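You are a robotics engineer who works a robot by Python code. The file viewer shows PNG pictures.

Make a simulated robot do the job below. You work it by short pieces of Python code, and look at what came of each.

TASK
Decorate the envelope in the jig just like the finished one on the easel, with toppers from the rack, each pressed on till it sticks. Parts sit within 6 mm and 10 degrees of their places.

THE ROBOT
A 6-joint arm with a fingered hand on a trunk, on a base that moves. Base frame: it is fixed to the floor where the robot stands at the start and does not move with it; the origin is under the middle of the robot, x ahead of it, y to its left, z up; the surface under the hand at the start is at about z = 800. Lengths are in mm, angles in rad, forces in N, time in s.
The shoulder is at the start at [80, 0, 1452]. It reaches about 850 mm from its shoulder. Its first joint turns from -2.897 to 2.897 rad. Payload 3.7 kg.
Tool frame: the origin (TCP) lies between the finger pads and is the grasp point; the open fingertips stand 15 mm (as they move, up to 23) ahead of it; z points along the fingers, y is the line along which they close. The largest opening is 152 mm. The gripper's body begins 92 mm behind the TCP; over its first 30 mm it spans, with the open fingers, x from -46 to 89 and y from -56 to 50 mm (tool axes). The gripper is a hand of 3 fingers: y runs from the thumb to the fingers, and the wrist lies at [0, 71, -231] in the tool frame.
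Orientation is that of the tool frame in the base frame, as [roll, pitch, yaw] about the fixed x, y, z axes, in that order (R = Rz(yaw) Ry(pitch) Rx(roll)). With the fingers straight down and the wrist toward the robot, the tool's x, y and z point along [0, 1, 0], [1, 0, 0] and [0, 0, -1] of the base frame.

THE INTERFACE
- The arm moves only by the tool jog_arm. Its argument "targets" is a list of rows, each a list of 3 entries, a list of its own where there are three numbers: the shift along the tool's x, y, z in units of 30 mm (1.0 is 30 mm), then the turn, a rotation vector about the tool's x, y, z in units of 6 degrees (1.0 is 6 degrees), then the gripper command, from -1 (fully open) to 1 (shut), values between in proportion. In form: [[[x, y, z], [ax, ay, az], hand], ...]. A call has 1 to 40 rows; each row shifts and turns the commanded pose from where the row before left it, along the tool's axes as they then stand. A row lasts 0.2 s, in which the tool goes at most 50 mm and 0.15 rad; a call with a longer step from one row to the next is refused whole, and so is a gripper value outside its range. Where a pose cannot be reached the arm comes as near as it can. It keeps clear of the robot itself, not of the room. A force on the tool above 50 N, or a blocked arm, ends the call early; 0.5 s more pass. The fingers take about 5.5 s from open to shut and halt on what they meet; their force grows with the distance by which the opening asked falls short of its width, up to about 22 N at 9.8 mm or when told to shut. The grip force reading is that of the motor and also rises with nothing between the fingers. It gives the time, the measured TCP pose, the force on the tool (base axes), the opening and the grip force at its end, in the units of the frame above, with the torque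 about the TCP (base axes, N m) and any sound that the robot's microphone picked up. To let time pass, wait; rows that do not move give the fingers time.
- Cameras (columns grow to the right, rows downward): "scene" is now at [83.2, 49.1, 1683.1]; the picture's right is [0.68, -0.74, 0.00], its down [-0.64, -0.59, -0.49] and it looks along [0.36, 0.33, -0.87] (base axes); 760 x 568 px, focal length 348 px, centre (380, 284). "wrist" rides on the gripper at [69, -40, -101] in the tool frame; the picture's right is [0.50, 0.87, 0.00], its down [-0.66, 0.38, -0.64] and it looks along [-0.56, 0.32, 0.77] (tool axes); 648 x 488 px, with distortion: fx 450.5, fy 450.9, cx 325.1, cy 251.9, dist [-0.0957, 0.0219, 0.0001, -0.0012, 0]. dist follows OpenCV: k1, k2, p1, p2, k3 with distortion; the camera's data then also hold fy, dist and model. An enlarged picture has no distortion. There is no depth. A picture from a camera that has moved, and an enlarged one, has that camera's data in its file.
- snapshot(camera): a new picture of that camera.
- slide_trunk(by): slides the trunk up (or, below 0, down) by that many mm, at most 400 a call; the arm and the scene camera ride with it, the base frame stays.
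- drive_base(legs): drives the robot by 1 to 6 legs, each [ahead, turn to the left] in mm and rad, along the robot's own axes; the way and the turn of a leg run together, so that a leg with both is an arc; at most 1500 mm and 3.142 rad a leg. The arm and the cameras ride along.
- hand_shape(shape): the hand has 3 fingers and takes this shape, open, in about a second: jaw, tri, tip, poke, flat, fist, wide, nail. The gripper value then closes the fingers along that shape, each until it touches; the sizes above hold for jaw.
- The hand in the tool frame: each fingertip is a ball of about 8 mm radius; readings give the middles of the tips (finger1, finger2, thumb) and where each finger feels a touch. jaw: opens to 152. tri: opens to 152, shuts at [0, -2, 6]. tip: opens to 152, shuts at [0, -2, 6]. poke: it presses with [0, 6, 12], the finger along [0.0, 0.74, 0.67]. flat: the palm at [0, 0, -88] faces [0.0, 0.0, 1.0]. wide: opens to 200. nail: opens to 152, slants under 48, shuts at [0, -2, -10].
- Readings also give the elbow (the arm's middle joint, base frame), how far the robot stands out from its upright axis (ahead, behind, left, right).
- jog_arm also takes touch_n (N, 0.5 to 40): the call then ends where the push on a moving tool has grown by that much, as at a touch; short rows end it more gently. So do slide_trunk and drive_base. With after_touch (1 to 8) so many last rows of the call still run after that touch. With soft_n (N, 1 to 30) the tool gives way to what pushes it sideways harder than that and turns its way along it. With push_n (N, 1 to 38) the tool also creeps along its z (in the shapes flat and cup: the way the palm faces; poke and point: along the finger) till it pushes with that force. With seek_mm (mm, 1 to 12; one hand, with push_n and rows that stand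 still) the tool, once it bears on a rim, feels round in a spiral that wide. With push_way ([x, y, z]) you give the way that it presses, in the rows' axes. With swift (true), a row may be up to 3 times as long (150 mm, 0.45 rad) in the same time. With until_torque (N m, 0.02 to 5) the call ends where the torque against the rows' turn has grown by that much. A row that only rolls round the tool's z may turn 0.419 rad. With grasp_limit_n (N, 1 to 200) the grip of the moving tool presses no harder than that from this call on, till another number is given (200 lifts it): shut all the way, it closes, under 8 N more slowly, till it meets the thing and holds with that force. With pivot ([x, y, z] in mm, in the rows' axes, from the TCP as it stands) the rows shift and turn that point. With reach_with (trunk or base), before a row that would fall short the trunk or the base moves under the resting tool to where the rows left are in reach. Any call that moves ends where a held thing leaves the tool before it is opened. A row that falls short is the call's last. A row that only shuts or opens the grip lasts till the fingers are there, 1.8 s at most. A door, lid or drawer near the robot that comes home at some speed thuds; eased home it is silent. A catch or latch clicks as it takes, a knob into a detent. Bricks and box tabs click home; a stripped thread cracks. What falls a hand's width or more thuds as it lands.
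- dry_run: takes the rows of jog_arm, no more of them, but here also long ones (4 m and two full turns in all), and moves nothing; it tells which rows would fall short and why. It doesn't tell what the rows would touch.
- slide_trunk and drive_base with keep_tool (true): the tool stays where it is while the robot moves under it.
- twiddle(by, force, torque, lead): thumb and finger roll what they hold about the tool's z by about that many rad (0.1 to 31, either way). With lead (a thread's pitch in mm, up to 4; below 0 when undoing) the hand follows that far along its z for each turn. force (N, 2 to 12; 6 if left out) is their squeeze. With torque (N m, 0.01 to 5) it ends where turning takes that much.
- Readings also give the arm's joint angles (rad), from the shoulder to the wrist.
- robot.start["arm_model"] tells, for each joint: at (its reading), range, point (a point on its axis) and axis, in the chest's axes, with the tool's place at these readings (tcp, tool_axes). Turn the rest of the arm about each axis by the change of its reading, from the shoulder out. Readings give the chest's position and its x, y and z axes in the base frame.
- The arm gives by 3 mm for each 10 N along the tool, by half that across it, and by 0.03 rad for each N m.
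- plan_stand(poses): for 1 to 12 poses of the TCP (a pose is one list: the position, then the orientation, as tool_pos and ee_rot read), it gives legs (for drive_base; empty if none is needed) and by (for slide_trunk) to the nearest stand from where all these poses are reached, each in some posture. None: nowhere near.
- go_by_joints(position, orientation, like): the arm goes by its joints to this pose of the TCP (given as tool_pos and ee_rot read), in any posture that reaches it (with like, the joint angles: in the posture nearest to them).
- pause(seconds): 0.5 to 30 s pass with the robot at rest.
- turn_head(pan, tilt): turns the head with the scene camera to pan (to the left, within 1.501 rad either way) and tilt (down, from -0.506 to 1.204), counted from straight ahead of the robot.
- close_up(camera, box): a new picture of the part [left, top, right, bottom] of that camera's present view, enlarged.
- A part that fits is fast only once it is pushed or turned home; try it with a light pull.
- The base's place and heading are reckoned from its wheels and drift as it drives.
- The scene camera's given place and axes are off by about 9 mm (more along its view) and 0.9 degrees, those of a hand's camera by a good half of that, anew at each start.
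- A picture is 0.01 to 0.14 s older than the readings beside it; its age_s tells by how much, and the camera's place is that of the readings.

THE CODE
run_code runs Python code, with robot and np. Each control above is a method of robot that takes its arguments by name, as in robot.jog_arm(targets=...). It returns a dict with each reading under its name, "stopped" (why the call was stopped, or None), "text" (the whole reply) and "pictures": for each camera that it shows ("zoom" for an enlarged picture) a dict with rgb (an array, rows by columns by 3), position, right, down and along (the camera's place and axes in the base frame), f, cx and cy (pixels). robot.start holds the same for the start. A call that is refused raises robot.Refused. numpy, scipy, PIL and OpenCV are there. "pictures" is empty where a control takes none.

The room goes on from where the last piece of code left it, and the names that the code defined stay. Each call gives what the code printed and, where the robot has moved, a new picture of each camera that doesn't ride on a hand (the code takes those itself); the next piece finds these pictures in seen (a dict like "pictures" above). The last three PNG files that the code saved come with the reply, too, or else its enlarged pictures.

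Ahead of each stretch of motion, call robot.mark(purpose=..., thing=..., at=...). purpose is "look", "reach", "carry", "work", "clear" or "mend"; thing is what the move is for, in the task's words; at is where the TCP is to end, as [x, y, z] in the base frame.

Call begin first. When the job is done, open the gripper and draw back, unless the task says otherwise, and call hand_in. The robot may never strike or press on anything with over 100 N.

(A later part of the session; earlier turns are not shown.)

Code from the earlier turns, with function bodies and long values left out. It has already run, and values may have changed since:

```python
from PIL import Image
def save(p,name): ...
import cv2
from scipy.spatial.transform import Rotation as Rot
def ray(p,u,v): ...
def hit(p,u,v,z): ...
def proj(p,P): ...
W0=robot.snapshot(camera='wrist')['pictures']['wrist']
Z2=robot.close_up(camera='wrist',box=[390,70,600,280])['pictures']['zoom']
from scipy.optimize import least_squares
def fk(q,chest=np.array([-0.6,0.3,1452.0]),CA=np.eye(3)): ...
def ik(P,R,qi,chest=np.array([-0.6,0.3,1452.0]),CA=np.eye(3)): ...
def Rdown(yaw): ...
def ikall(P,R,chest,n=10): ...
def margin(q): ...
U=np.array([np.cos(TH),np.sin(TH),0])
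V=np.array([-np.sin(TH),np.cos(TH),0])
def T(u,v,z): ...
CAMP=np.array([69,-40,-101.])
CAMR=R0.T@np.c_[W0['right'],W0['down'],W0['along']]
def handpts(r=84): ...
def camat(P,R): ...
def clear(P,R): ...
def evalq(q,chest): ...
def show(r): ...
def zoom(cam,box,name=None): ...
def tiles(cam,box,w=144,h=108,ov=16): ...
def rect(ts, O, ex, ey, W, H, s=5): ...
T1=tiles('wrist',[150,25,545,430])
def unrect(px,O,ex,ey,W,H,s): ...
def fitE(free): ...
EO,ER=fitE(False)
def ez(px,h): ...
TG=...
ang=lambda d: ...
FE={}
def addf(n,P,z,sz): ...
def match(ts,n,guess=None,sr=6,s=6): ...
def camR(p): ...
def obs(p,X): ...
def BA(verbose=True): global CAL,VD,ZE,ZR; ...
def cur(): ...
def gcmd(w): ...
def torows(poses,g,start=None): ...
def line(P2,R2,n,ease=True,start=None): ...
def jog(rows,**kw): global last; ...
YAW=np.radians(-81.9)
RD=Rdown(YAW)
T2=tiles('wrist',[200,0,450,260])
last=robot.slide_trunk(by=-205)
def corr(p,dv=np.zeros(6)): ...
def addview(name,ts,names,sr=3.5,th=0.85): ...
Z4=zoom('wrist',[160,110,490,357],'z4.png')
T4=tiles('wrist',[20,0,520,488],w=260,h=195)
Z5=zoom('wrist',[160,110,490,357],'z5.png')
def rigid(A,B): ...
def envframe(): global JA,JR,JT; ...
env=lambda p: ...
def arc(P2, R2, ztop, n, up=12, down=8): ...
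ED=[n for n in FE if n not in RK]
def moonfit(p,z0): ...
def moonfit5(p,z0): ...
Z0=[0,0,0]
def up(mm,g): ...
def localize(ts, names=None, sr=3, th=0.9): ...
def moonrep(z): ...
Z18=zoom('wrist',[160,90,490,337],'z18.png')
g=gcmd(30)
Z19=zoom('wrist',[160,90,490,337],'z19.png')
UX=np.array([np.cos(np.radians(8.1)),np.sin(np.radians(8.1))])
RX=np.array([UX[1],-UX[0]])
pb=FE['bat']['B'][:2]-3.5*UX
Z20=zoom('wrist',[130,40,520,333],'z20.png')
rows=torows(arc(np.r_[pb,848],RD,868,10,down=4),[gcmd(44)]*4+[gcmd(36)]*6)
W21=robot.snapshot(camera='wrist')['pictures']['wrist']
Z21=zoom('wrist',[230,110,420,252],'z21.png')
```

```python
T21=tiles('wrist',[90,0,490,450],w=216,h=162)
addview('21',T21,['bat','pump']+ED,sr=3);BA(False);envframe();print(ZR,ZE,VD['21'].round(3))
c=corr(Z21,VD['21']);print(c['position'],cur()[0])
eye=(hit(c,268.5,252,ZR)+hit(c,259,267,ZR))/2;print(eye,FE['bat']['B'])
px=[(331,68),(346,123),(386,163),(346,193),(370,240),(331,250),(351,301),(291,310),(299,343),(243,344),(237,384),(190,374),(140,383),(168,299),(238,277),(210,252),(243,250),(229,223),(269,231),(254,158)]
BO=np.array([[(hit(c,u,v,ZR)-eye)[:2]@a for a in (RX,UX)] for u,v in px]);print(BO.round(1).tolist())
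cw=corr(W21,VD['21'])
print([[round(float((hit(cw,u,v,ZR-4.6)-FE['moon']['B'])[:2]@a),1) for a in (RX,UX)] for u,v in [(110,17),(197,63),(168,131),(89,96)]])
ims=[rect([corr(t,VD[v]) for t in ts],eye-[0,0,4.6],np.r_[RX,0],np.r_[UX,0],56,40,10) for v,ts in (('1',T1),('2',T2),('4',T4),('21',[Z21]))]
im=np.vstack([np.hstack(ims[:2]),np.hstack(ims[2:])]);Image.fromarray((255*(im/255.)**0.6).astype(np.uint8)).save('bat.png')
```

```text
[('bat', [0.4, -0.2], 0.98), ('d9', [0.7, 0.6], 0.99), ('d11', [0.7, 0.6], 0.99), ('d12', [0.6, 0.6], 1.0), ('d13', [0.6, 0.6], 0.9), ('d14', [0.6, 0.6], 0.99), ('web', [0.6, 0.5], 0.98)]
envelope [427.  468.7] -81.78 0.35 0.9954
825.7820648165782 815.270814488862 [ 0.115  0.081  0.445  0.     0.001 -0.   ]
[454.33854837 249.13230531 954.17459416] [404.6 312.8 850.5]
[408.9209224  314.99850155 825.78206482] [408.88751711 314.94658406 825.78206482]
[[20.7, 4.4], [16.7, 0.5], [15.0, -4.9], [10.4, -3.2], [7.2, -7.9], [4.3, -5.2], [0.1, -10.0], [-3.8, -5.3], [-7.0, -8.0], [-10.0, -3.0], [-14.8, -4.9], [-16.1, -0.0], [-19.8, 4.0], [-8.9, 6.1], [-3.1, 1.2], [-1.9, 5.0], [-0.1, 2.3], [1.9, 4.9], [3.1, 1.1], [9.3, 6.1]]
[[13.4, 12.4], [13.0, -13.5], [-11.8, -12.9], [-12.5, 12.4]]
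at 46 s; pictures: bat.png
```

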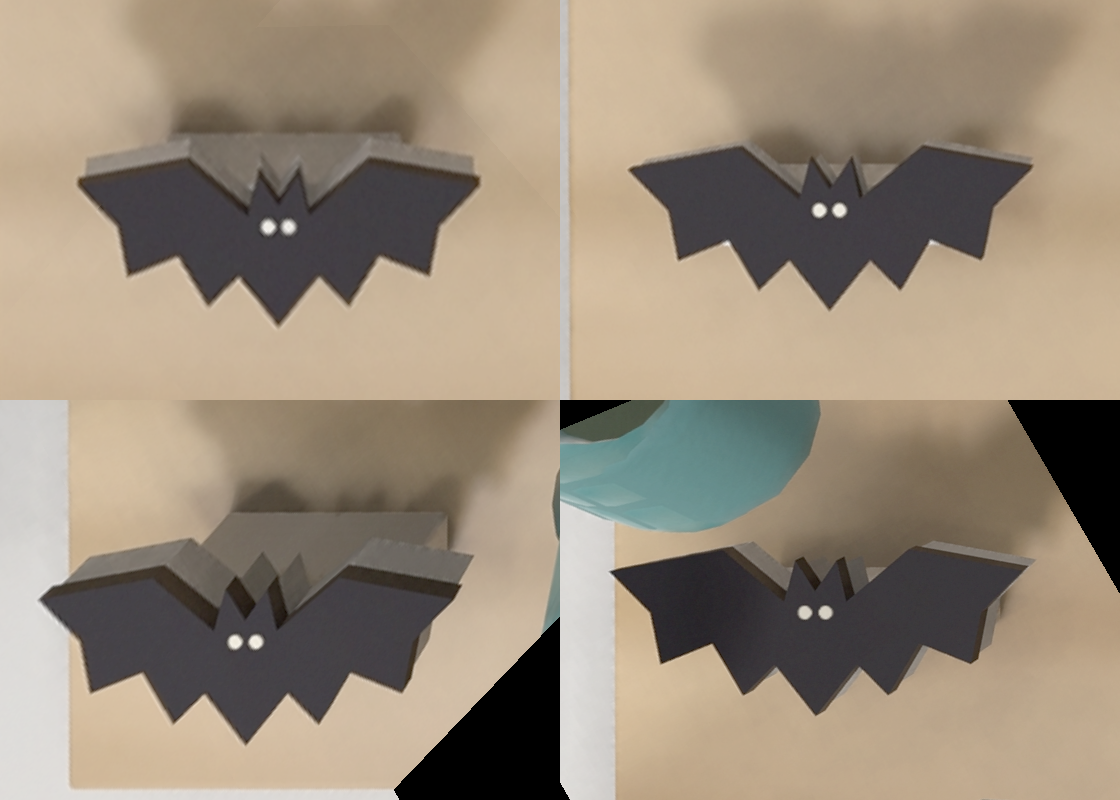

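```python
H4=corr(T4[0],VD['4'])['position'][2]-ZR;print(H4)
OFF=np.array([49.6,-63.4])
def goto_cam(c,xy,camz,g,n=4,R2=None,**kw):
    P,R=cur();d=np.r_[xy-(c['position'][:2]-OFF),camz-c['position'][2]];print('shift',d.round(1))
    return jog(torows(line(P+d,R if R2 is None else R2,n),g),**kw)
gb=eye[:2]-4.5*UX
goto_cam(c,gb,ZR+H4,gcmd(36))
Z22=zoom('wrist',[200,130,450,318],'z22.png')
def eyes(p):
    a=np.asarray(p['rgb']).astype(float);g=cv2.GaussianBlur(a.min(2),(0,0),1);bg=cv2.medianBlur(a.max(2).astype(np.uint8),31)
    n,l,st,ce=cv2.connectedComponentsWithStats(((g>bg+35)&(bg<55)).astype(np.uint8))
    k=[i for i in range(1,n) if 25<st[i,4]<400 and 0.6<st[i,2]/st[i,3]<1.7 and st[i,4]>0.6*st[i,2]*st[i,3]]
    best=min(((np.linalg.norm(ce[i]-ce[j]),i,j) for i in k for j in k if i<j));return ce[[best[1],best[2]]]
c=corr(Z22);e=eyes(Z22);E=hit(c,*e.mean(0),ZR);print(e,E,c['position'][2]-ZR,'centre err',(E[:2]-4.5*UX)-(c['position'][:2]-OFF))
```

```text
105.02472150531719
shift [ -0.3   1.8 -23.4]
t: 47.5
tool_pos: [404.9, 316.6, 824.3]
ee_rot: [3.141, -0.001, -1.432]
wrist_force: [-1.0, 0.2, 0.2]
wrist_torque: [0.01, 0.03, -0.01]
grip_width: 34.9
finger_force: 0.0
fingertips: [[23.8, 12.8, 5.7], [-22.0, 12.9, 5.7], [0.1, -24.8, 6.4]]
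joint angles: [-0.876, 0.384, 0.0, 1.761, -0.445, -1.588, -2.543]
joints allow a turn about the tool's z of: [0.873, -0.349]
chest position: [-1.4, 0.1, 1247.1]
--
[[297.55660377 232.33962264]
 [288.86538462 244.59615385]] [408.66376969 317.01210859 825.78206482] 104.9809724569692 centre err [-0.53387651 -1.35142761]
at 48 s; pictures: scene, z22.png
```

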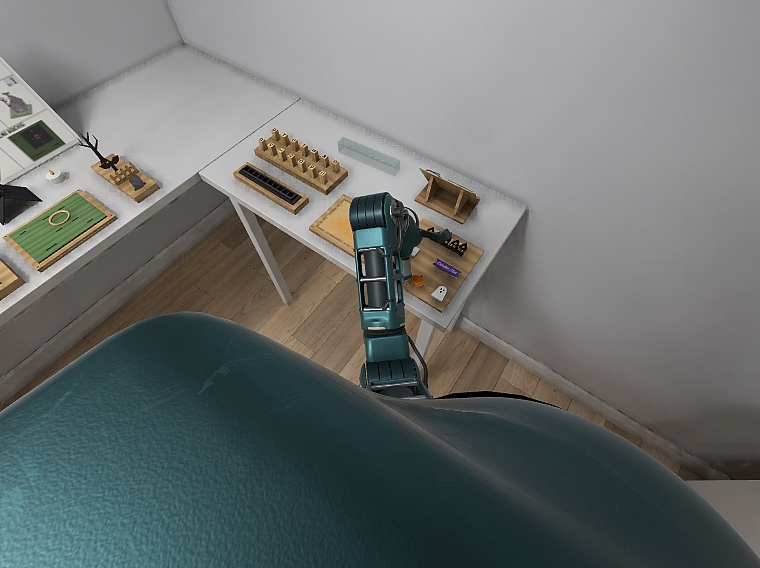

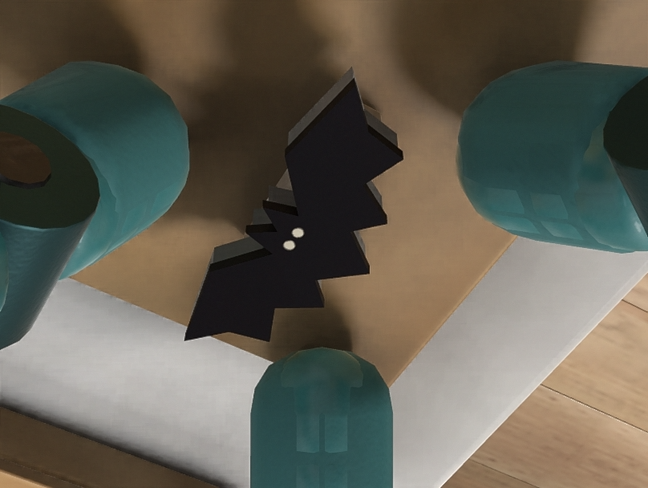

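```python
def pnp(c,M,px,x0,tilt=True):
    M=np.c_[np.array(M,float),np.zeros(len(M))];px=np.array(px,float)
    def f(x):
        R=Rot.from_euler('zxy',x[3:]).as_matrix();return np.r_[(proj(c,M@R.T+x[:3])-px).ravel(),x[4:]*(1 if tilt else 1e4)]
    s=least_squares(f,np.r_[x0,YAW,0,0],loss='soft_l1',x_scale=[1,1,1,.02,.02,.02]);return s.x[:3],np.degrees(s.x[3:]),np.abs(s.fun).max()
k=[0,1,2,3,4,5,6,7,8,9,10,11,12,13,15,17,18,19]
X,A,e=pnp(c,BO[k],[(354,78),(367,121),(403,158),(366,184),(387,223),(354,231),(370,273),(319,280),(324,307),(274,308),(270,340),(229,332),(184,340),(211,270),(246,232),(263,207),(299,215),(287,153)],eye,False)
print(X,A,e,'height',c['position'][2]-X[2],'centre err',(X[:2]-4.5*UX)-(c['position'][:2]-OFF))
m=moonfit5(corr(Z4),825);print('moon grasp height',corr(Z4)['position'][2]-m[2]);m=moonfit5(corr(Z5),825);print(corr(Z5)['position']-m[:3])
```

```text
[409.01261406 316.44091473 826.67000797] [-8.18458330e+01 -2.04194649e-05  8.21804419e-05] 3.2477936229511783 height 104.09302930451781 centre err [-0.18503214 -1.92262147]
moon grasp height 105.90590152411232
[ 49.30465634 -64.40073133 106.01042139]
at 48 s; pictures: none, as the robot has not moved
```

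```python
P,R=cur()
jog(torows([(P+[-0.3,-2.2,1.5],R)],gcmd(30))+[up(0,1)],grasp_limit_n=4)
Z23=zoom('wrist',[200,130,450,318],'z23.png')
```

```text
t: 49.4
tool_pos: [404.9, 314.9, 826.8]
ee_rot: [3.141, 0.001, -1.432]
wrist_force: [0.5, 0.0, 0.0]
wrist_torque: [0.02, -0.02, -0.02]
grip_width: 13.7
finger_force: 3.8
fingertips: [[11.5, 7.6, 5.9], [-10.8, 6.8, 6.5], [-0.2, -16.8, 5.6]]
touch: [[8.5, 1.7, 5.7], [-7.0, 2.4, 7.3], [-0.2, -10.8, 6.1]]
joint angles: [-0.873, 0.38, 0.0, 1.772, -0.443, -1.593, -2.548]
joints allow a turn about the tool's z of: [0.873, -0.349]
chest position: [-1.5, 0.1, 1247.1]
--
at 49 s; pictures: scene, z23.png
```

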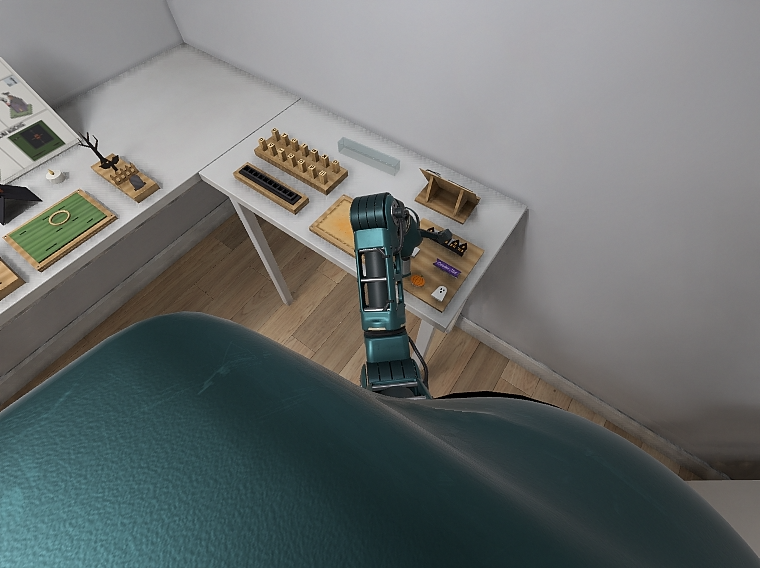

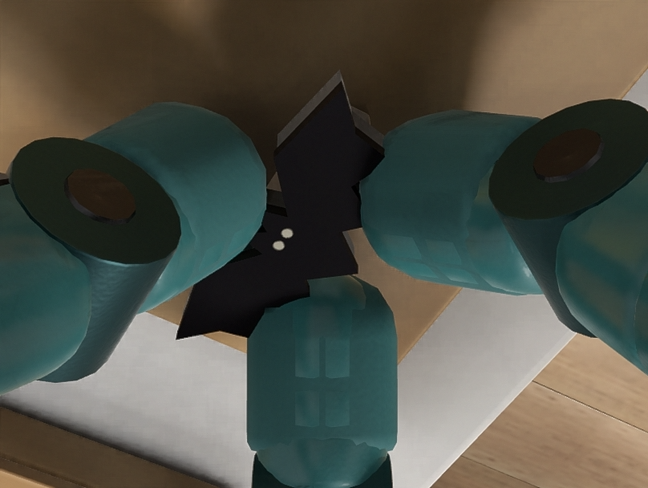

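```python
c=corr(Z23)
BM=np.vstack([BO,[[1,0],[-1,0]]])
X,A,e=pnp(c,BM[[0,1,5,6,7,11,12,19,20,21]],[(342,80),(355,123),(344,231),(359,274),(308,280),(220,331),(176,339),(275,155),(287,233),(278.5,245)],eye,False)
P,R=cur();inh=X[:2]-(c['position'][:2]-OFF);print(X,A,e,inh,c['position'][2]-X[2])
rot2=lambda deg:np.array([[np.cos(np.radians(deg)),-np.sin(np.radians(deg))],[np.sin(np.radians(deg)),np.cos(np.radians(deg))]])
da=(JA-14.9)-A[0];RB=Rot.from_euler('z',da,degrees=True).as_matrix()@R
tb=env([44.1,27.0])-rot2(da)@inh;print(da,tb)
rows=torows(arc(np.r_[tb,840],RB,866,12),1.0);print(robot.dry_run(targets=rows)['text'])
robot.mark(purpose='carry',thing='bat topper',at=[round(tb[0]),round(tb[1]),833])
jog(rows)
Z24=zoom('wrist',[200,130,450,318],'z24.png')
T24=tiles('wrist',[130,50,540,450],w=216,h=162)
W24=robot.snapshot(camera='wrist')['pictures']['wrist'];save(W24,'w24.png')
```

```text
[409.57437815 314.40036643 826.95522565] [-8.17283294e+01 -3.90116344e-05  2.59254953e-05] 2.5939995275408307 [ 4.83378339 -0.03122806] 105.10885973525296
-14.949133285676211 [455.41226819 430.16010457]
every row is in reach
fingertips at the last pose, as now bent (base frame): [[446.0, 418.0, 834.0], [450.0, 440.0, 833.0], [471.0, 427.0, 834.0]]
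t: 52.3
tool_pos: [454.8, 428.5, 838.9]
ee_rot: [-3.141, 0.002, -1.688]
wrist_force: [0.0, -0.5, -0.3]
wrist_torque: [-0.02, 0.02, -0.01]
grip_width: 13.6
finger_force: 4.3
fingertips: [[11.5, 7.6, 5.9], [-10.8, 6.8, 6.5], [-0.2, -16.8, 5.6]]
touch: [[7.3, 1.9, 5.6], [-7.0, 1.2, 7.2], [0.4, -11.0, 5.9]]
joint angles: [-0.962, 0.806, 0.0, 1.03, -0.606, -1.477, -2.115]
joints allow a turn about the tool's z of: [0.698, -0.698]
chest position: [-1.5, 0.2, 1247.1]
--
at 52 s; pictures: scene, z24.png, w24.png
```

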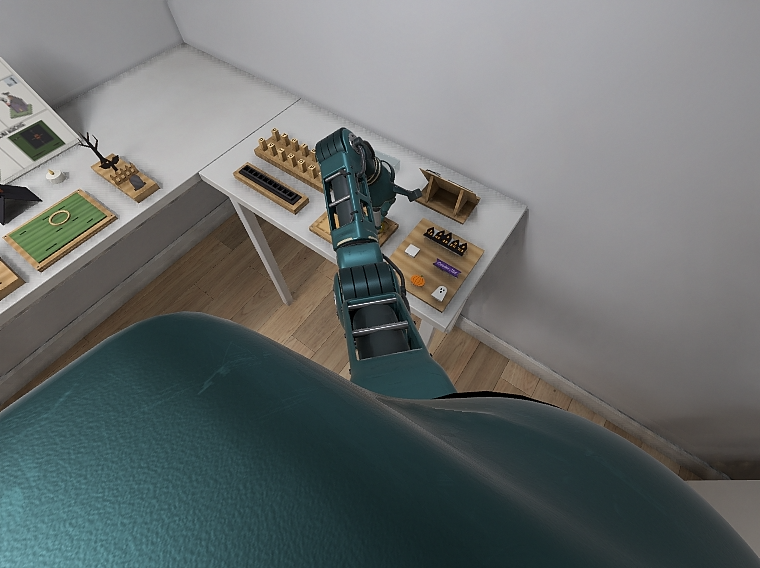

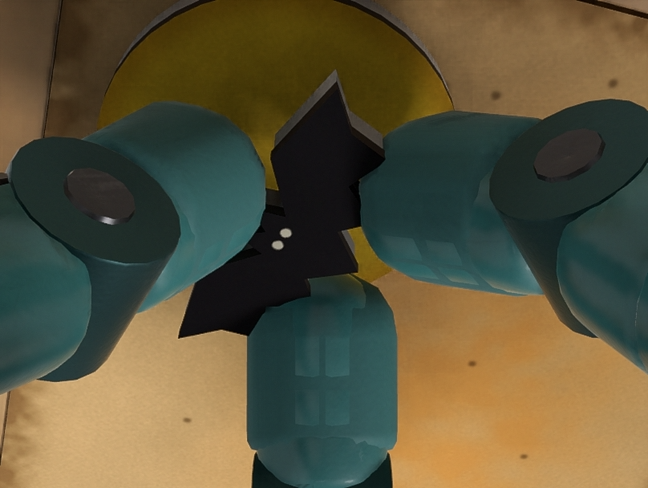

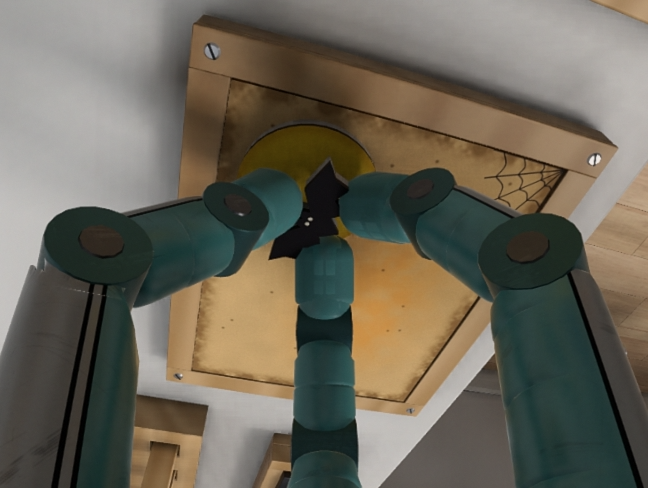

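```python
dv,k=localize(T24);c=corr(Z24,dv);print(k,dv.round(3),c['position'])
X,A,e=pnp(c,BM[[0,1,5,6,7,11,12,19,20,21]],[(338,80),(352,124),(341,231),(357,272),(308,279),(220,330),(178,338),(272,155),(286,233),(277.5,245)],np.r_[tb,838],False)
print(X,A-[JA,0,0],e,JR.T@(X[:2]-JT),c['position'][2]-X[2])
d=env([44.1,27.0])-X[:2];print(d)
P,R=cur()
dz=c['position'][2]-(ZE+4.5+117.0);print('to touch',dz)
poses=[(P+np.r_[d,-z],R) for z in np.r_[2,3.5,np.arange(4.5,dz+5,1.0)]]
jog(torows(poses,1.0),touch_n=2.0)
Z25=zoom('wrist',[160,90,490,337],'z25.png');dv,k=localize(Z25);print(k,corr(Z25,dv)['position'][2]-ZE-4.5)
```

```text
3 [-0.186 -0.782 -0.756  0.001 -0.001  0.   ] [485.80532322 353.73345058 944.44290923]
[458.74896918 427.0263468  838.18502682] [-1.40519503e+01 -3.91746057e-05  4.90972601e-05] 1.9428580206395623 [45.74801027 25.42266104] 106.25788240848374
[1.32542845 1.85665707]
to touch 7.672094738038936
t: 54.5
tool_pos: [455.5, 431.4, 832.5]
ee_rot: [-3.141, 0.002, -1.688]
wrist_force: [0.2, 0.8, 1.0]
wrist_torque: [-0.01, 0.0, -0.01]
grip_width: 13.7
finger_force: 4.4
fingertips: [[11.5, 7.6, 5.9], [-11.2, 6.2, 6.0], [-0.2, -16.8, 5.6]]
touch: [[7.5, 2.0, 6.3], [-7.4, 3.7, 7.6], [0.2, -11.2, 5.9]]
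joint angles: [-0.963, 0.813, 0.0, 0.986, -0.607, -1.449, -2.094]
joints allow a turn about the tool's z of: [0.524, -0.698]
chest position: [-1.5, -0.1, 1247.1]
stopped in row 9: the force on the tool changed by as much as was asked; the commanded pose now lies on the row's line, as far along as the tool got
--
2 117.27450979388789
at 55 s; pictures: scene, z25.png
```

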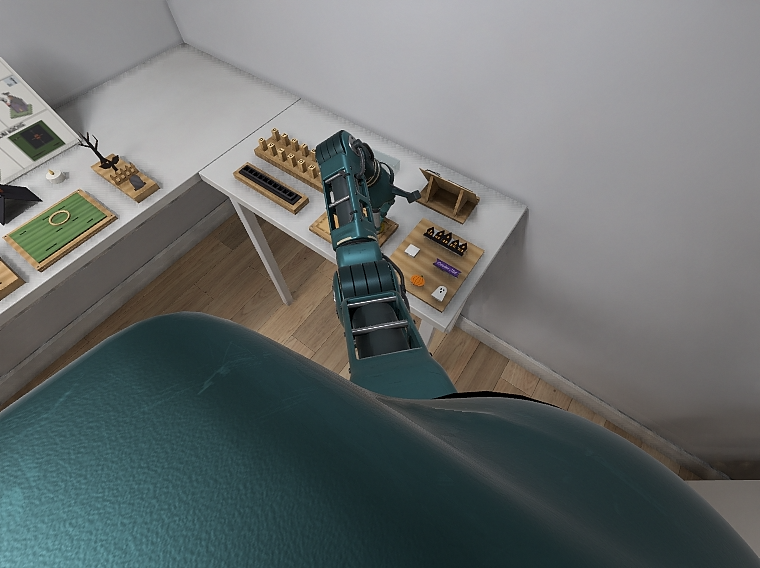

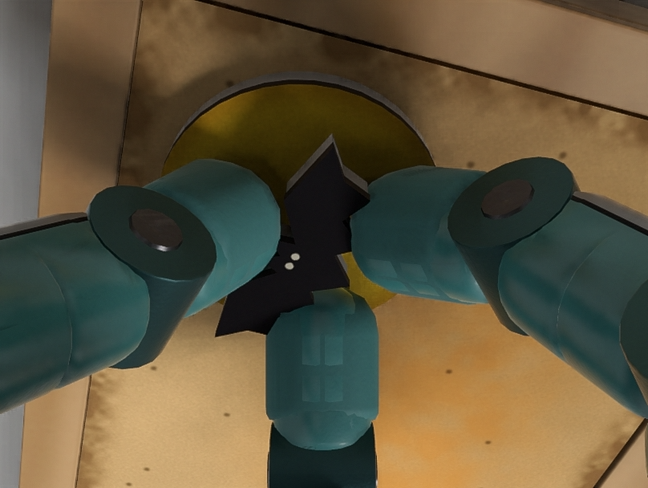

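```python
jog([up(0,gcmd(27))])
Z26=zoom('wrist',[200,110,450,298],'z26.png')
T26=tiles('wrist',[130,50,540,450],w=216,h=162)
save(Z26,'z26.png')
```

```text
t: 55.8
tool_pos: [455.4, 431.6, 832.4]
ee_rot: [-3.141, 0.002, -1.688]
wrist_force: [-0.3, 0.3, 0.1]
mean force: [0.28, -0.19, 0.76]
wrist_torque: [-0.02, 0.0, -0.01]
grip_width: 27.9
finger_force: 0.2
fingertips: [[18.1, 11.5, 5.9], [-20.8, 11.9, 5.3], [0.3, -22.6, 6.1]]
joint angles: [-0.963, 0.813, 0.0, 0.986, -0.609, -1.449, -2.094]
joints allow a turn about the tool's z of: [0.524, -0.698]
chest position: [-1.4, 0.1, 1247.1]
--
at 56 s; pictures: scene, z26.png
```

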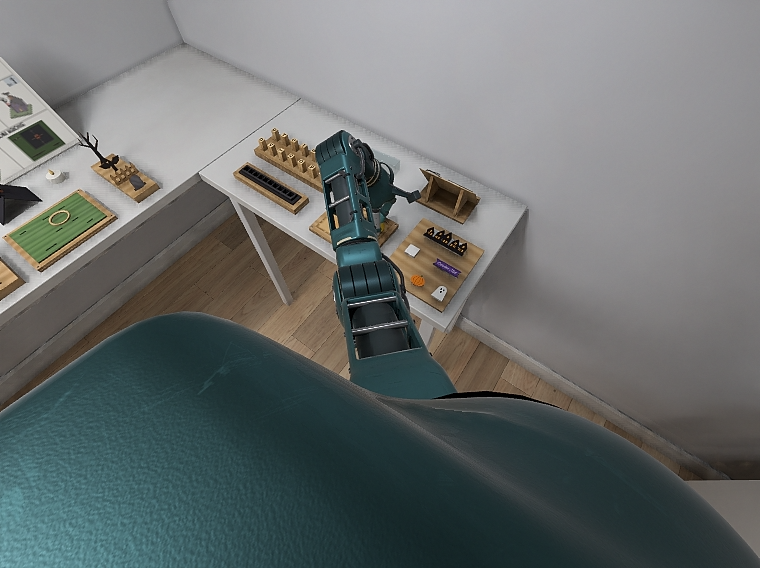

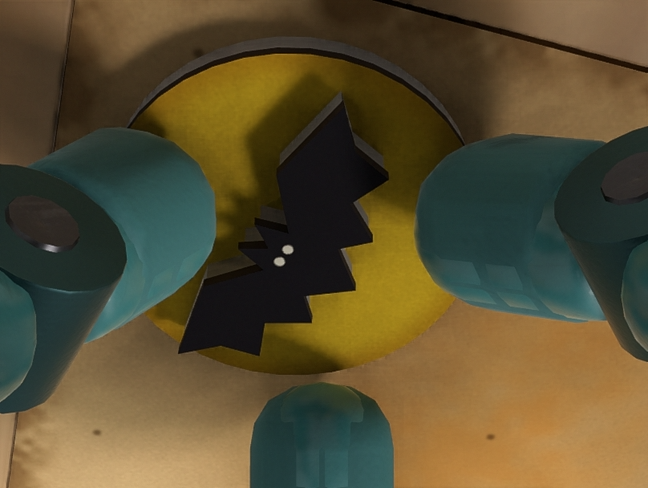

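```python
dv,k=localize(T26,sr=4,th=0.85);c=corr(Z26,dv);print(k,dv.round(3),c['position'])
kk=[0,1,2,3,4,5,6,7,8,9,10,11,12,13,19,20,21]
X,A,e=pnp(c,BM[kk],[(343,103),(355,144),(389,179),(353,203),(373,241),(340,248),(356,290),(306,296),(312,323),(264,323),(260,356),(221,346),(178,353),(203,285),(277,173),(288,249.5),(279,261.5)],np.r_[tb,825],True)
print(X,A-[JA,0,0],e,JR.T@(X[:2]-JT),X[2]-ZE)
m=moonfit5(c,819);print(m,JR.T@(m[:2]-JT))
def envview(ts,dv,h,name,W=160,H=130,s=6):
    im=rect([corr(t,dv) for t in ts],np.r_[JT,ZE+h],np.r_[JR[:,0],0],np.r_[JR[:,1],0],W,H,s);Image.fromarray(im).save(name);return im
XB=X.copy();cB=c
save(Z26,'z26.png')
```

```text
4 [ 1.278e+00 -3.600e-02 -1.042e+00  0.000e+00  1.000e-03  2.000e-03] [486.80240173 356.20016492 937.03577422]
[459.98494066 428.73647632 825.52111755] [-15.54822711  -0.20605852   0.4834267 ] 2.7377125372481146 [44.23222728 26.89050653] 10.250303058575923
[4.58880245e+02 4.29210793e+02 8.18842568e+02 1.53727543e-02
 6.51245187e-04] [43.60479464 25.86500318]
at 56 s; pictures: z26.png
```

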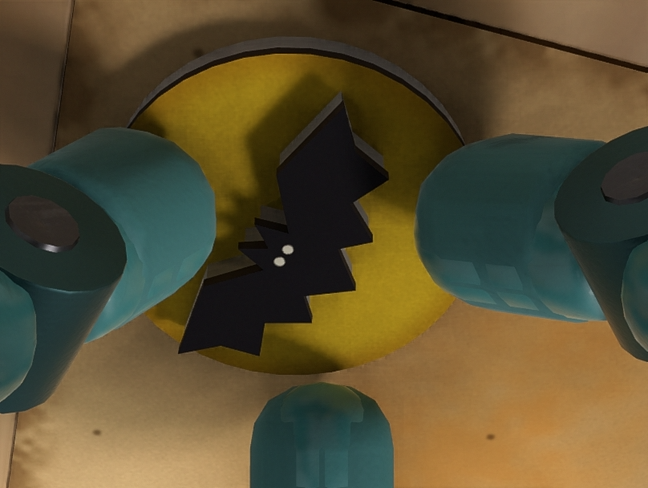

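```python
robot.mark(purpose='work',thing='press the bat topper on',at=[457,431,837])
g=gcmd(27)
jog([[[0,-0.5/30,-5/30],Z0,g],[[0,-0.8/30,-4/30],Z0,g],up(0,1)],grasp_limit_n=15)
Z27=zoom('wrist',[200,110,450,298],'z27.png')
```

```text
t: 57.9
tool_pos: [456.7, 429.7, 842.3]
ee_rot: [-3.141, 0.002, -1.688]
wrist_force: [0.4, 0.2, 0.6]
wrist_torque: [0.03, -0.02, 0.0]
grip_width: 0.0
finger_force: 3.3
fingertips: [[6.9, 3.8, 6.5], [-6.6, 3.8, 6.6], [0.4, -7.9, 6.4]]
joint angles: [-0.96, 0.817, 0.0, 1.012, -0.606, -1.47, -2.114]
joints allow a turn about the tool's z of: [0.524, -0.698]
chest position: [-1.4, 0.1, 1247.1]
--
at 58 s; pictures: scene, z27.png
```

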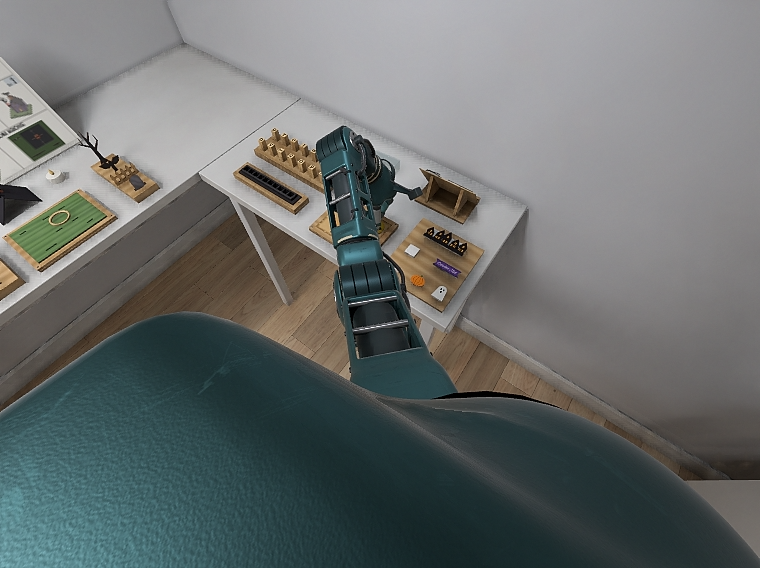

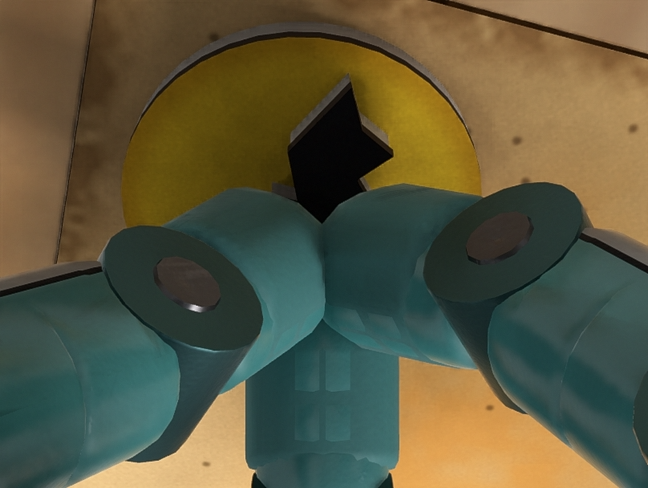

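```python
jog([up(0,1)]*22,push_n=30)
Z28=zoom('wrist',[200,110,450,298],'z28.png')
robot.mark(purpose='work',thing='check the bat topper with a light pull',at=[455.5,429.5,833])
jog([up(7,1),up(9,1),up(6,1),up(2,1),up(0,gcmd(28))])
Z29=zoom('wrist',[200,110,450,298],'z29.png')
T29=tiles('wrist',[130,50,540,450],w=216,h=162)
save(Z28,'z28.png');save(Z29,'z29.png')
```

```text
t: 62.8
tool_pos: [457.5, 431.5, 836.8]
ee_rot: [-3.127, 0.015, -1.687]
wrist_force: [-3.5, -2.1, 28.7]
mean force: [-3.55, -2.26, 26.51]
wrist_torque: [-0.08, 0.03, 0.05]
grip_width: 0.0
finger_force: 7.7
fingertips: [[6.1, 3.2, 6.3], [-6.7, 2.9, 5.8], [0.0, -6.4, 6.3]]
joint angles: [-0.96, 0.82, 0.0, 0.97, -0.613, -1.428, -2.086]
joints allow a turn about the tool's z of: [0.524, -0.698]
chest position: [-4.1, -2.5, 1246.6]
--
t: 64.5
tool_pos: [457.0, 428.6, 842.9]
ee_rot: [-3.14, -0.002, -1.687]
wrist_force: [-0.2, 0.1, -0.2]
wrist_torque: [-0.01, 0.01, 0.0]
grip_width: 27.8
finger_force: 0.1
fingertips: [[19.8, 10.7, 6.4], [-20.5, 10.8, 6.3], [-0.2, -23.2, 5.1]]
joint angles: [-0.958, 0.82, 0.0, 1.012, -0.606, -1.475, -2.119]
joints allow a turn about the tool's z of: [0.524, -0.698]
chest position: [-0.8, -0.2, 1247.7]
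--
at 65 s; pictures: scene, z28.png, z29.png
```

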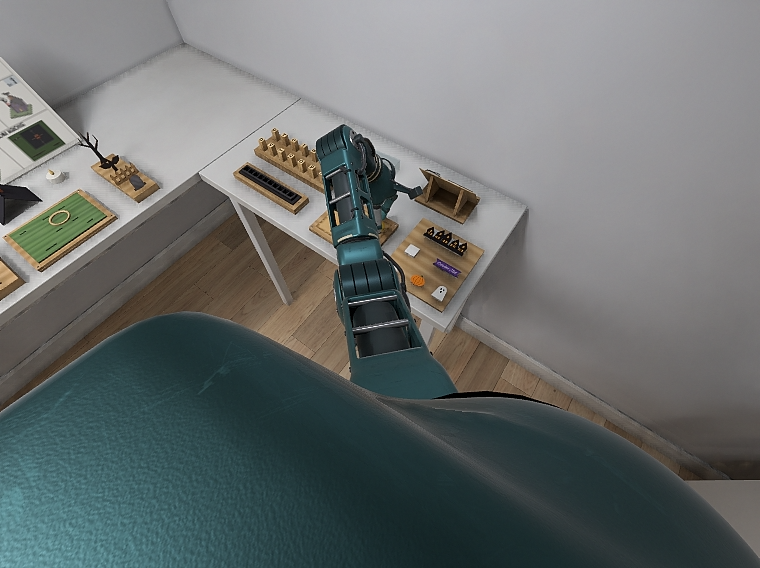

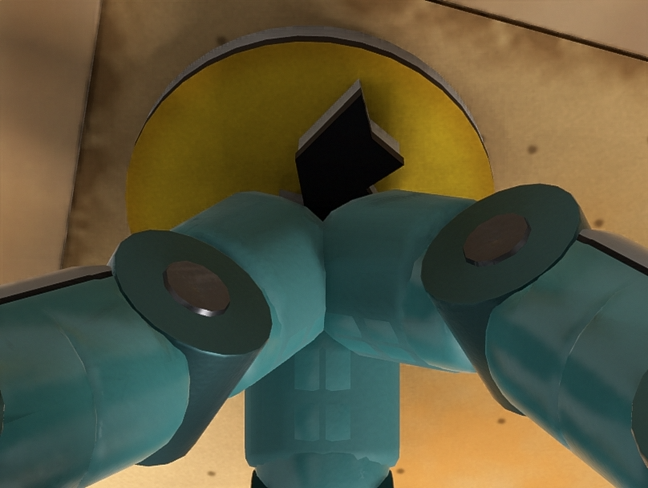

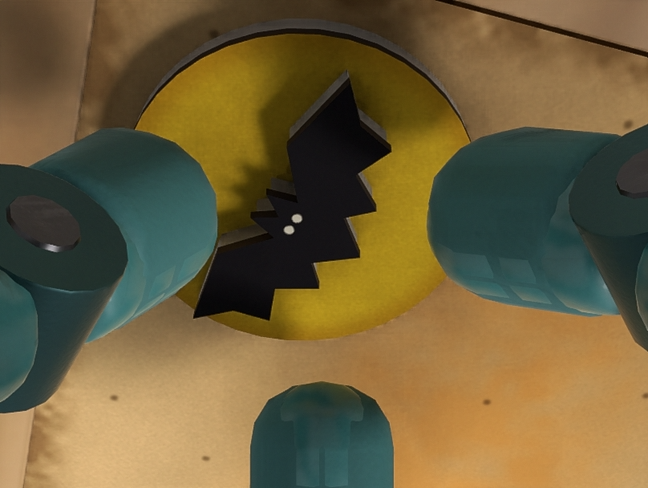

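```python
dv,k=localize(T29,sr=4,th=0.85);c=corr(Z29,dv);print(k,dv.round(3),c['position'])
kk=[0,1,2,3,4,5,6,7,8,9,10,11,12,19,20,21]
X,A,e=pnp(c,BM[kk],[(350,78),(360,117),(392,152),(357,175),(376,211),(345,218),(360,257),(313,263),(319,288),(274,289),(270,320),(233,311),(192,318),(287,146),(297,218.5),(288.5,230)],np.r_[tb,825],True)
print(X,A-[JA,0,0],e,JR.T@(X[:2]-JT),X[2]-ZE)
P,R=cur();yawd=np.degrees(last['ee_rot'][2])
tc=c['position'][:2]-rot2(yawd+81.9)@np.array([49.5,-63.8]);want=X[:2]+rot2(A[0])@np.array([0,-2.8])
d=np.r_[want-tc,(ZE+4.5+117.8)-c['position'][2]];print(tc,want,d)
jog(torows(line(P+d,R,2),gcmd(28))+[up(0,1)],grasp_limit_n=3)
Z30=zoom('wrist',[200,110,450,298],'z30.png')
```

```text
5 [ 0.546 -0.384 -0.722  0.     0.    -0.   ] [488.50329337 354.74512226 947.57275537]
[459.98999713 428.68763735 825.76199123] [-15.73609845  -0.55702115  -0.18261495] 3.266216065610365 [44.28128735 26.88852616] 10.49117674290153
[456.88847239 429.04985357] [457.2140381  429.05376773] [ 3.25565706e-01  3.91416463e-03 -1.00019409e+01]
t: 66.5
tool_pos: [457.2, 430.4, 834.5]
ee_rot: [-3.139, 0.0, -1.687]
wrist_force: [-0.4, -0.1, 3.7]
wrist_torque: [0.0, 0.02, -0.01]
grip_width: 7.0
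finger_force: 2.9
fingertips: [[8.5, 4.8, 5.5], [-9.2, 5.4, 5.3], [0.6, -10.5, 5.5]]
touch: [[8.9, 0.5, 13.8], [-7.0, 3.1, 13.0], [-0.7, -9.1, 12.8]]
joint angles: [-0.96, 0.819, 0.0, 0.983, -0.607, -1.449, -2.1]
joints allow a turn about the tool's z of: [0.524, -0.698]
chest position: [-1.2, -0.4, 1247.8]
--
at 66 s; pictures: scene, z30.png
```

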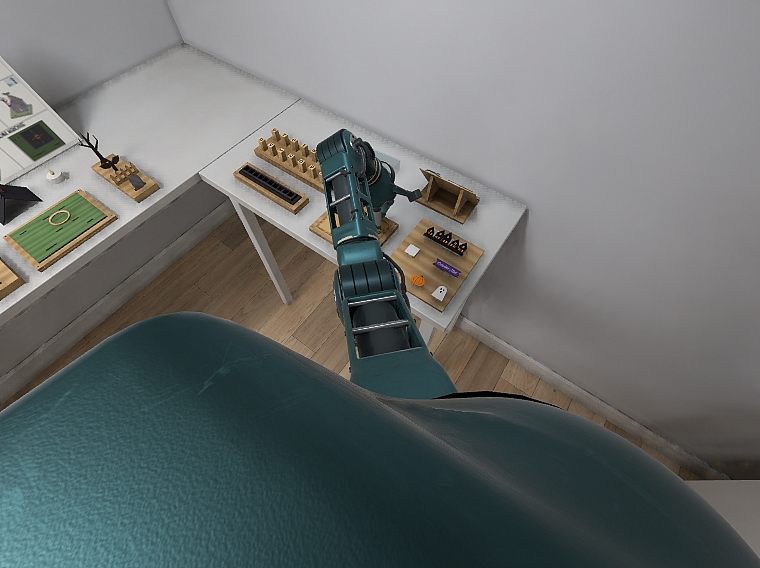

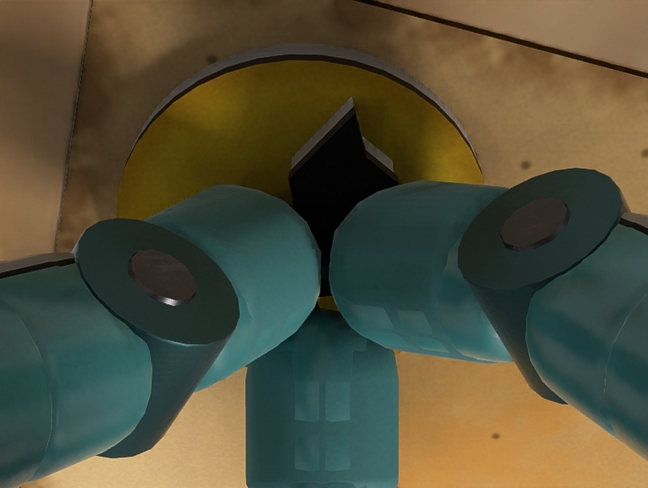

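```python
jog([up(2,1),up(2,1),up(1.5,1),up(0,1),up(0,1)])
Z31=zoom('wrist',[200,110,450,298],'z31.png')
def shift(a,b,box,sr=30):
    l,t,r_,bt=box;f=lambda p:cv2.GaussianBlur(np.log(np.asarray(p['rgb']).astype(np.float32).mean(2)+15),(0,0),1)
    A=f(a)[t:bt,l:r_];l2,t2=max(0,l-sr),max(0,t-sr);B=f(b)[t2:bt+sr,l2:r_+sr];c=cv2.matchTemplate(B,A,cv2.TM_CCOEFF_NORMED);j,i=np.unravel_index(c.argmax(),c.shape)
    return int(i+l2-l),int(j+t2-t),round(float(c.max()),2)
print('bat',shift(Z30,Z31,(285,90,385,165)),'moon',shift(Z30,Z31,(170,35,430,90)),'dots',shift(Z30,Z31,(512,153,540,176)),shift(Z30,Z31,(482,424,510,448)))
```

```text
t: 67.5
tool_pos: [458.2, 428.9, 836.9]
ee_rot: [-3.14, -0.002, -1.687]
wrist_force: [-0.7, -0.8, 0.4]
mean force: [-0.05, -0.17, -0.24]
wrist_torque: [0.01, 0.0, -0.02]
grip_width: 6.4
finger_force: 2.9
fingertips: [[8.5, 4.8, 5.5], [-8.3, 4.9, 4.9], [-0.7, -8.8, 4.4]]
touch: [[8.2, -0.4, 14.2], [-7.8, 0.8, 13.3], [-2.8, -5.9, 9.1]]
joint angles: [-0.958, 0.819, 0.0, 0.993, -0.607, -1.457, -2.107]
joints allow a turn about the tool's z of: [0.524, -0.698]
chest position: [-0.7, -0.1, 1247.7]
--
bat (-5, -4, 0.99) moon (-6, -5, 0.97) dots (0, 1, 0.99) (0, 5, 0.97)
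at 68 s; pictures: scene, z31.png
```

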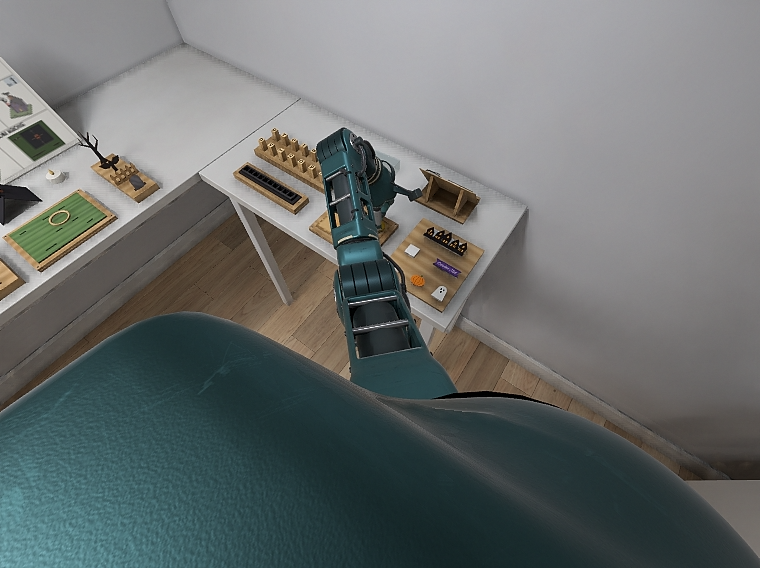

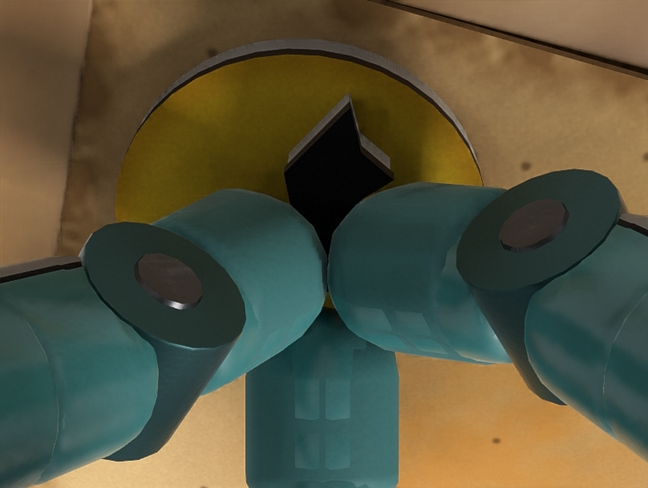

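```python
robot.mark(purpose='clear',thing='bat topper',at=[457,429,835])
jog([up(-3,1),up(0,gcmd(28))])
T32=tiles('wrist',[130,0,620,450],w=216,h=162)
Z32=zoom('wrist',[170,20,470,246],'z32.png')
dv,k=localize(T32,sr=4,th=0.85);print(k,dv.round(3));im=envview(T32,dv,0,'env.png',190,150,5)
```

```text
t: 68.6
tool_pos: [459.4, 430.3, 834.6]
ee_rot: [-3.14, -0.002, -1.687]
wrist_force: [0.1, 0.2, -0.5]
wrist_torque: [0.03, 0.03, 0.0]
grip_width: 28.4
finger_force: 0.0
fingertips: [[19.2, 10.8, 6.2], [-18.9, 11.0, 6.3], [-0.2, -22.3, 5.9]]
joint angles: [-0.956, 0.82, 0.0, 0.977, -0.607, -1.445, -2.1]
joints allow a turn about the tool's z of: [0.524, -0.698]
chest position: [-0.9, -0.2, 1247.7]
--
4 [ 4.610e-01 -2.710e-01 -1.437e+00  0.000e+00  1.000e-03 -0.000e+00]
at 69 s; pictures: scene, z32.png, env.png
```

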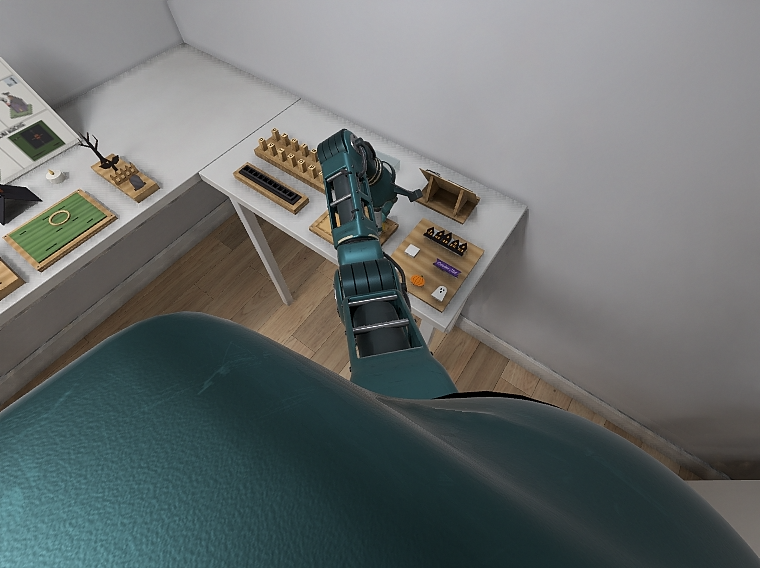

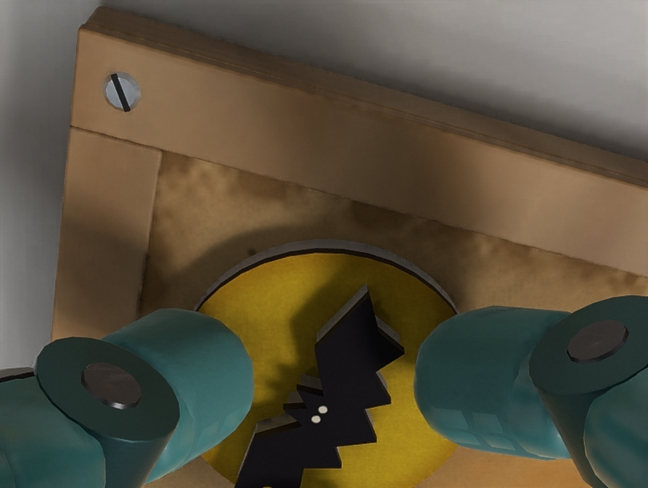

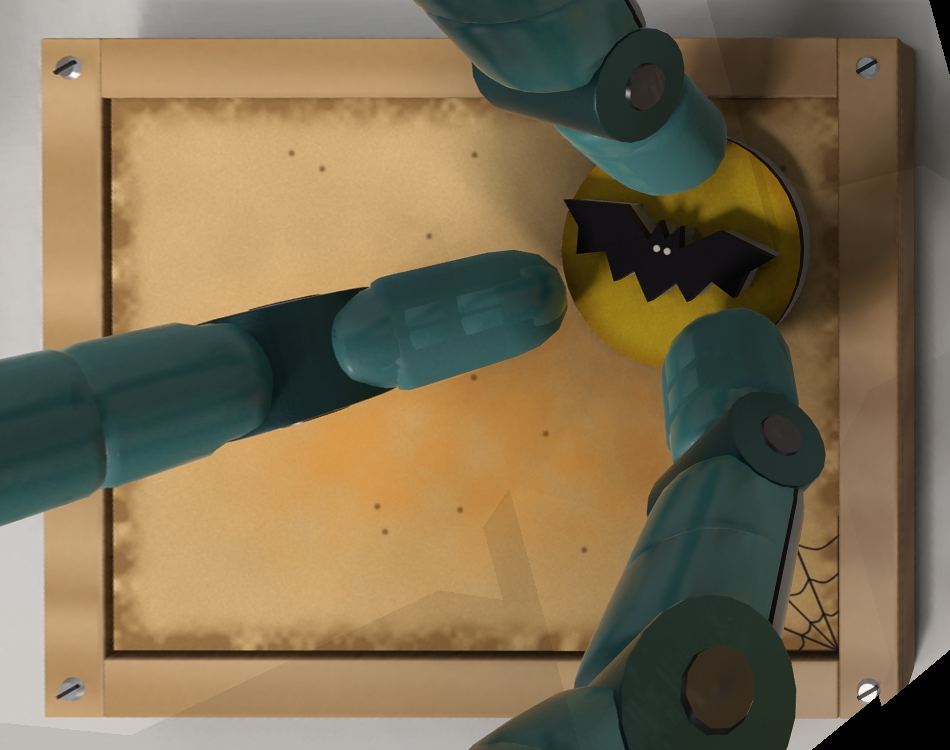

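```python
ct=dict(position=CAMP,right=CAMR[:,0],down=CAMR[:,1],along=CAMR[:,2],f=450.5,fy=450.9,cx=325.1,cy=251.9,dist=W0['dist'])
for u,v in [(14,229),(14,192),(160,175)]:
    d=ray(ct,u,v);print((CAMP+d*(11-CAMP[0])/d[0]).round(1))
c0=corr(Z2,VD['0'])
for u,v in [(263,113),(168,272)]: X=hit(c0,u,v,811);print('post',X@U,X@V)
print('easel top',(EO+55.5*ER[:,1])@U,(EO+55.5*ER[:,1])[2],(EO+55.5*ER[:,1])@V)
c1=corr(T1[0],VD['1'])
def rackpt(px):
    out=[]
    for X in unrect(px,T(510,200,820),-V,U,200,220,4):
        o=obs(T1[0],X);d=camR(c1)@np.r_[o,1];out.append((c1['position']+d*(ZR-c1['position'][2])/d[2])[:2])
    return np.array(out)
HT=TG['houses'][:2].mean(0);HM=TG['houses']-HT;print(HM.round(1).tolist())
HRk,HTk,HA,e,sc=rigid(HM,rackpt([(178,248),(595,245),(208,108),(310,79),(378,63),(478,95),(554,86)]));print(HTk,HA,e,sc)
BT=TG['banner'].mean(0);BNM=(TG['banner']-BT)@rot2(8.0);print(BNM.round(1).tolist())
BRk,BTk,BAk,e,sc=rigid(BNM,rackpt([(419,397),(675,396),(676,469),(420,471)]));print(BTk,BAk,e,sc)
gh=HRk@np.array([-10.5,9.2])+HTk;print(gh,gh@U[:2],gh@V[:2])
```

```text
[ 11.  -61.3 -48.6]
[ 11.  -65.1 -41.1]
[ 11.  -46.3 -20.3]
post 656.7472036320021 309.3066790296367
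post 660.6425122991415 227.98481971134012
easel top 665.0976342292965 899.7021821878207 270.8569974972985
[[-52.1, 0.0], [52.1, 0.0], [-44.0, 35.1], [-18.4, 42.2], [-1.8, 46.1], [22.9, 38.1], [42.1, 40.1]]
[524.42898678 276.32316806] -81.78455494185671 0.3154640539488014 0.996664962608415
[[-31.9, 9.0], [31.9, 8.9], [32.0, -8.9], [-32.0, -9.0]]
[484.01505625 230.14633256] -81.81071096223869 0.27421153822007227 0.9989614065303261
[532.03416878 288.0300552 ] 565.8289713181908 214.1477169335961
at 69 s; pictures: none, as the robot has not moved
```

```python
robot.mark(purpose='reach',thing='houses topper',at=[round(gh[0]),round(gh[1]),827])
rows=torows(arc(np.r_[gh,843],RD,864,11,down=4),[gcmd(28)]*2+[gcmd(72)]*9);print(robot.dry_run(targets=rows)['text'])
jog(rows)
T33=tiles('wrist',[100,0,600,330],w=216,h=162)
def loc2(ts,names,sr=4):
    dv,k=localize(ts,names,sr=sr,th=0.85);c=corr(ts[0],dv);print('features',k,dv.round(3),'cam',c['position'].round(1));return dv,c
dv,c=loc2(T33,['h1','h2','h3','h4','h5','ban1','ban2'])
OFF=np.array([49.5,-63.9]);print('err',gh-(c['position'][:2]-OFF),c['position'][2]-ZR)
W33=robot.snapshot(camera='wrist')['pictures']['wrist'];save(W33,'w33.png')
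```

```text
every row is in reach
fingertips at the last pose, as now bent (base frame): [[521.0, 267.0, 835.0], [516.0, 304.0, 836.0], [552.0, 290.0, 835.0]]
t: 71.3
tool_pos: [529.0, 290.2, 840.3]
ee_rot: [3.136, 0.007, -1.434]
wrist_force: [0.3, 0.4, -0.1]
wrist_torque: [0.03, -0.01, -0.01]
grip_width: 71.9
finger_force: 0.1
fingertips: [[37.6, 22.0, 5.6], [-38.3, 21.7, 6.3], [0.0, -44.4, 5.5]]
joint angles: [-0.63, 0.602, 0.0, 1.436, -0.307, -1.412, -2.693]
joints allow a turn about the tool's z of: [1.745, -0.175]
chest position: [-0.6, -0.2, 1247.7]
--
features 5 [ 1.005e+00  7.610e-01 -5.500e-01 -1.000e-03  1.000e-03 -0.000e+00] cam [579.  224.8 944.6]
err [ 2.50808615 -0.63287489] 118.78511591037818
at 71 s; pictures: scene, w33.png
```

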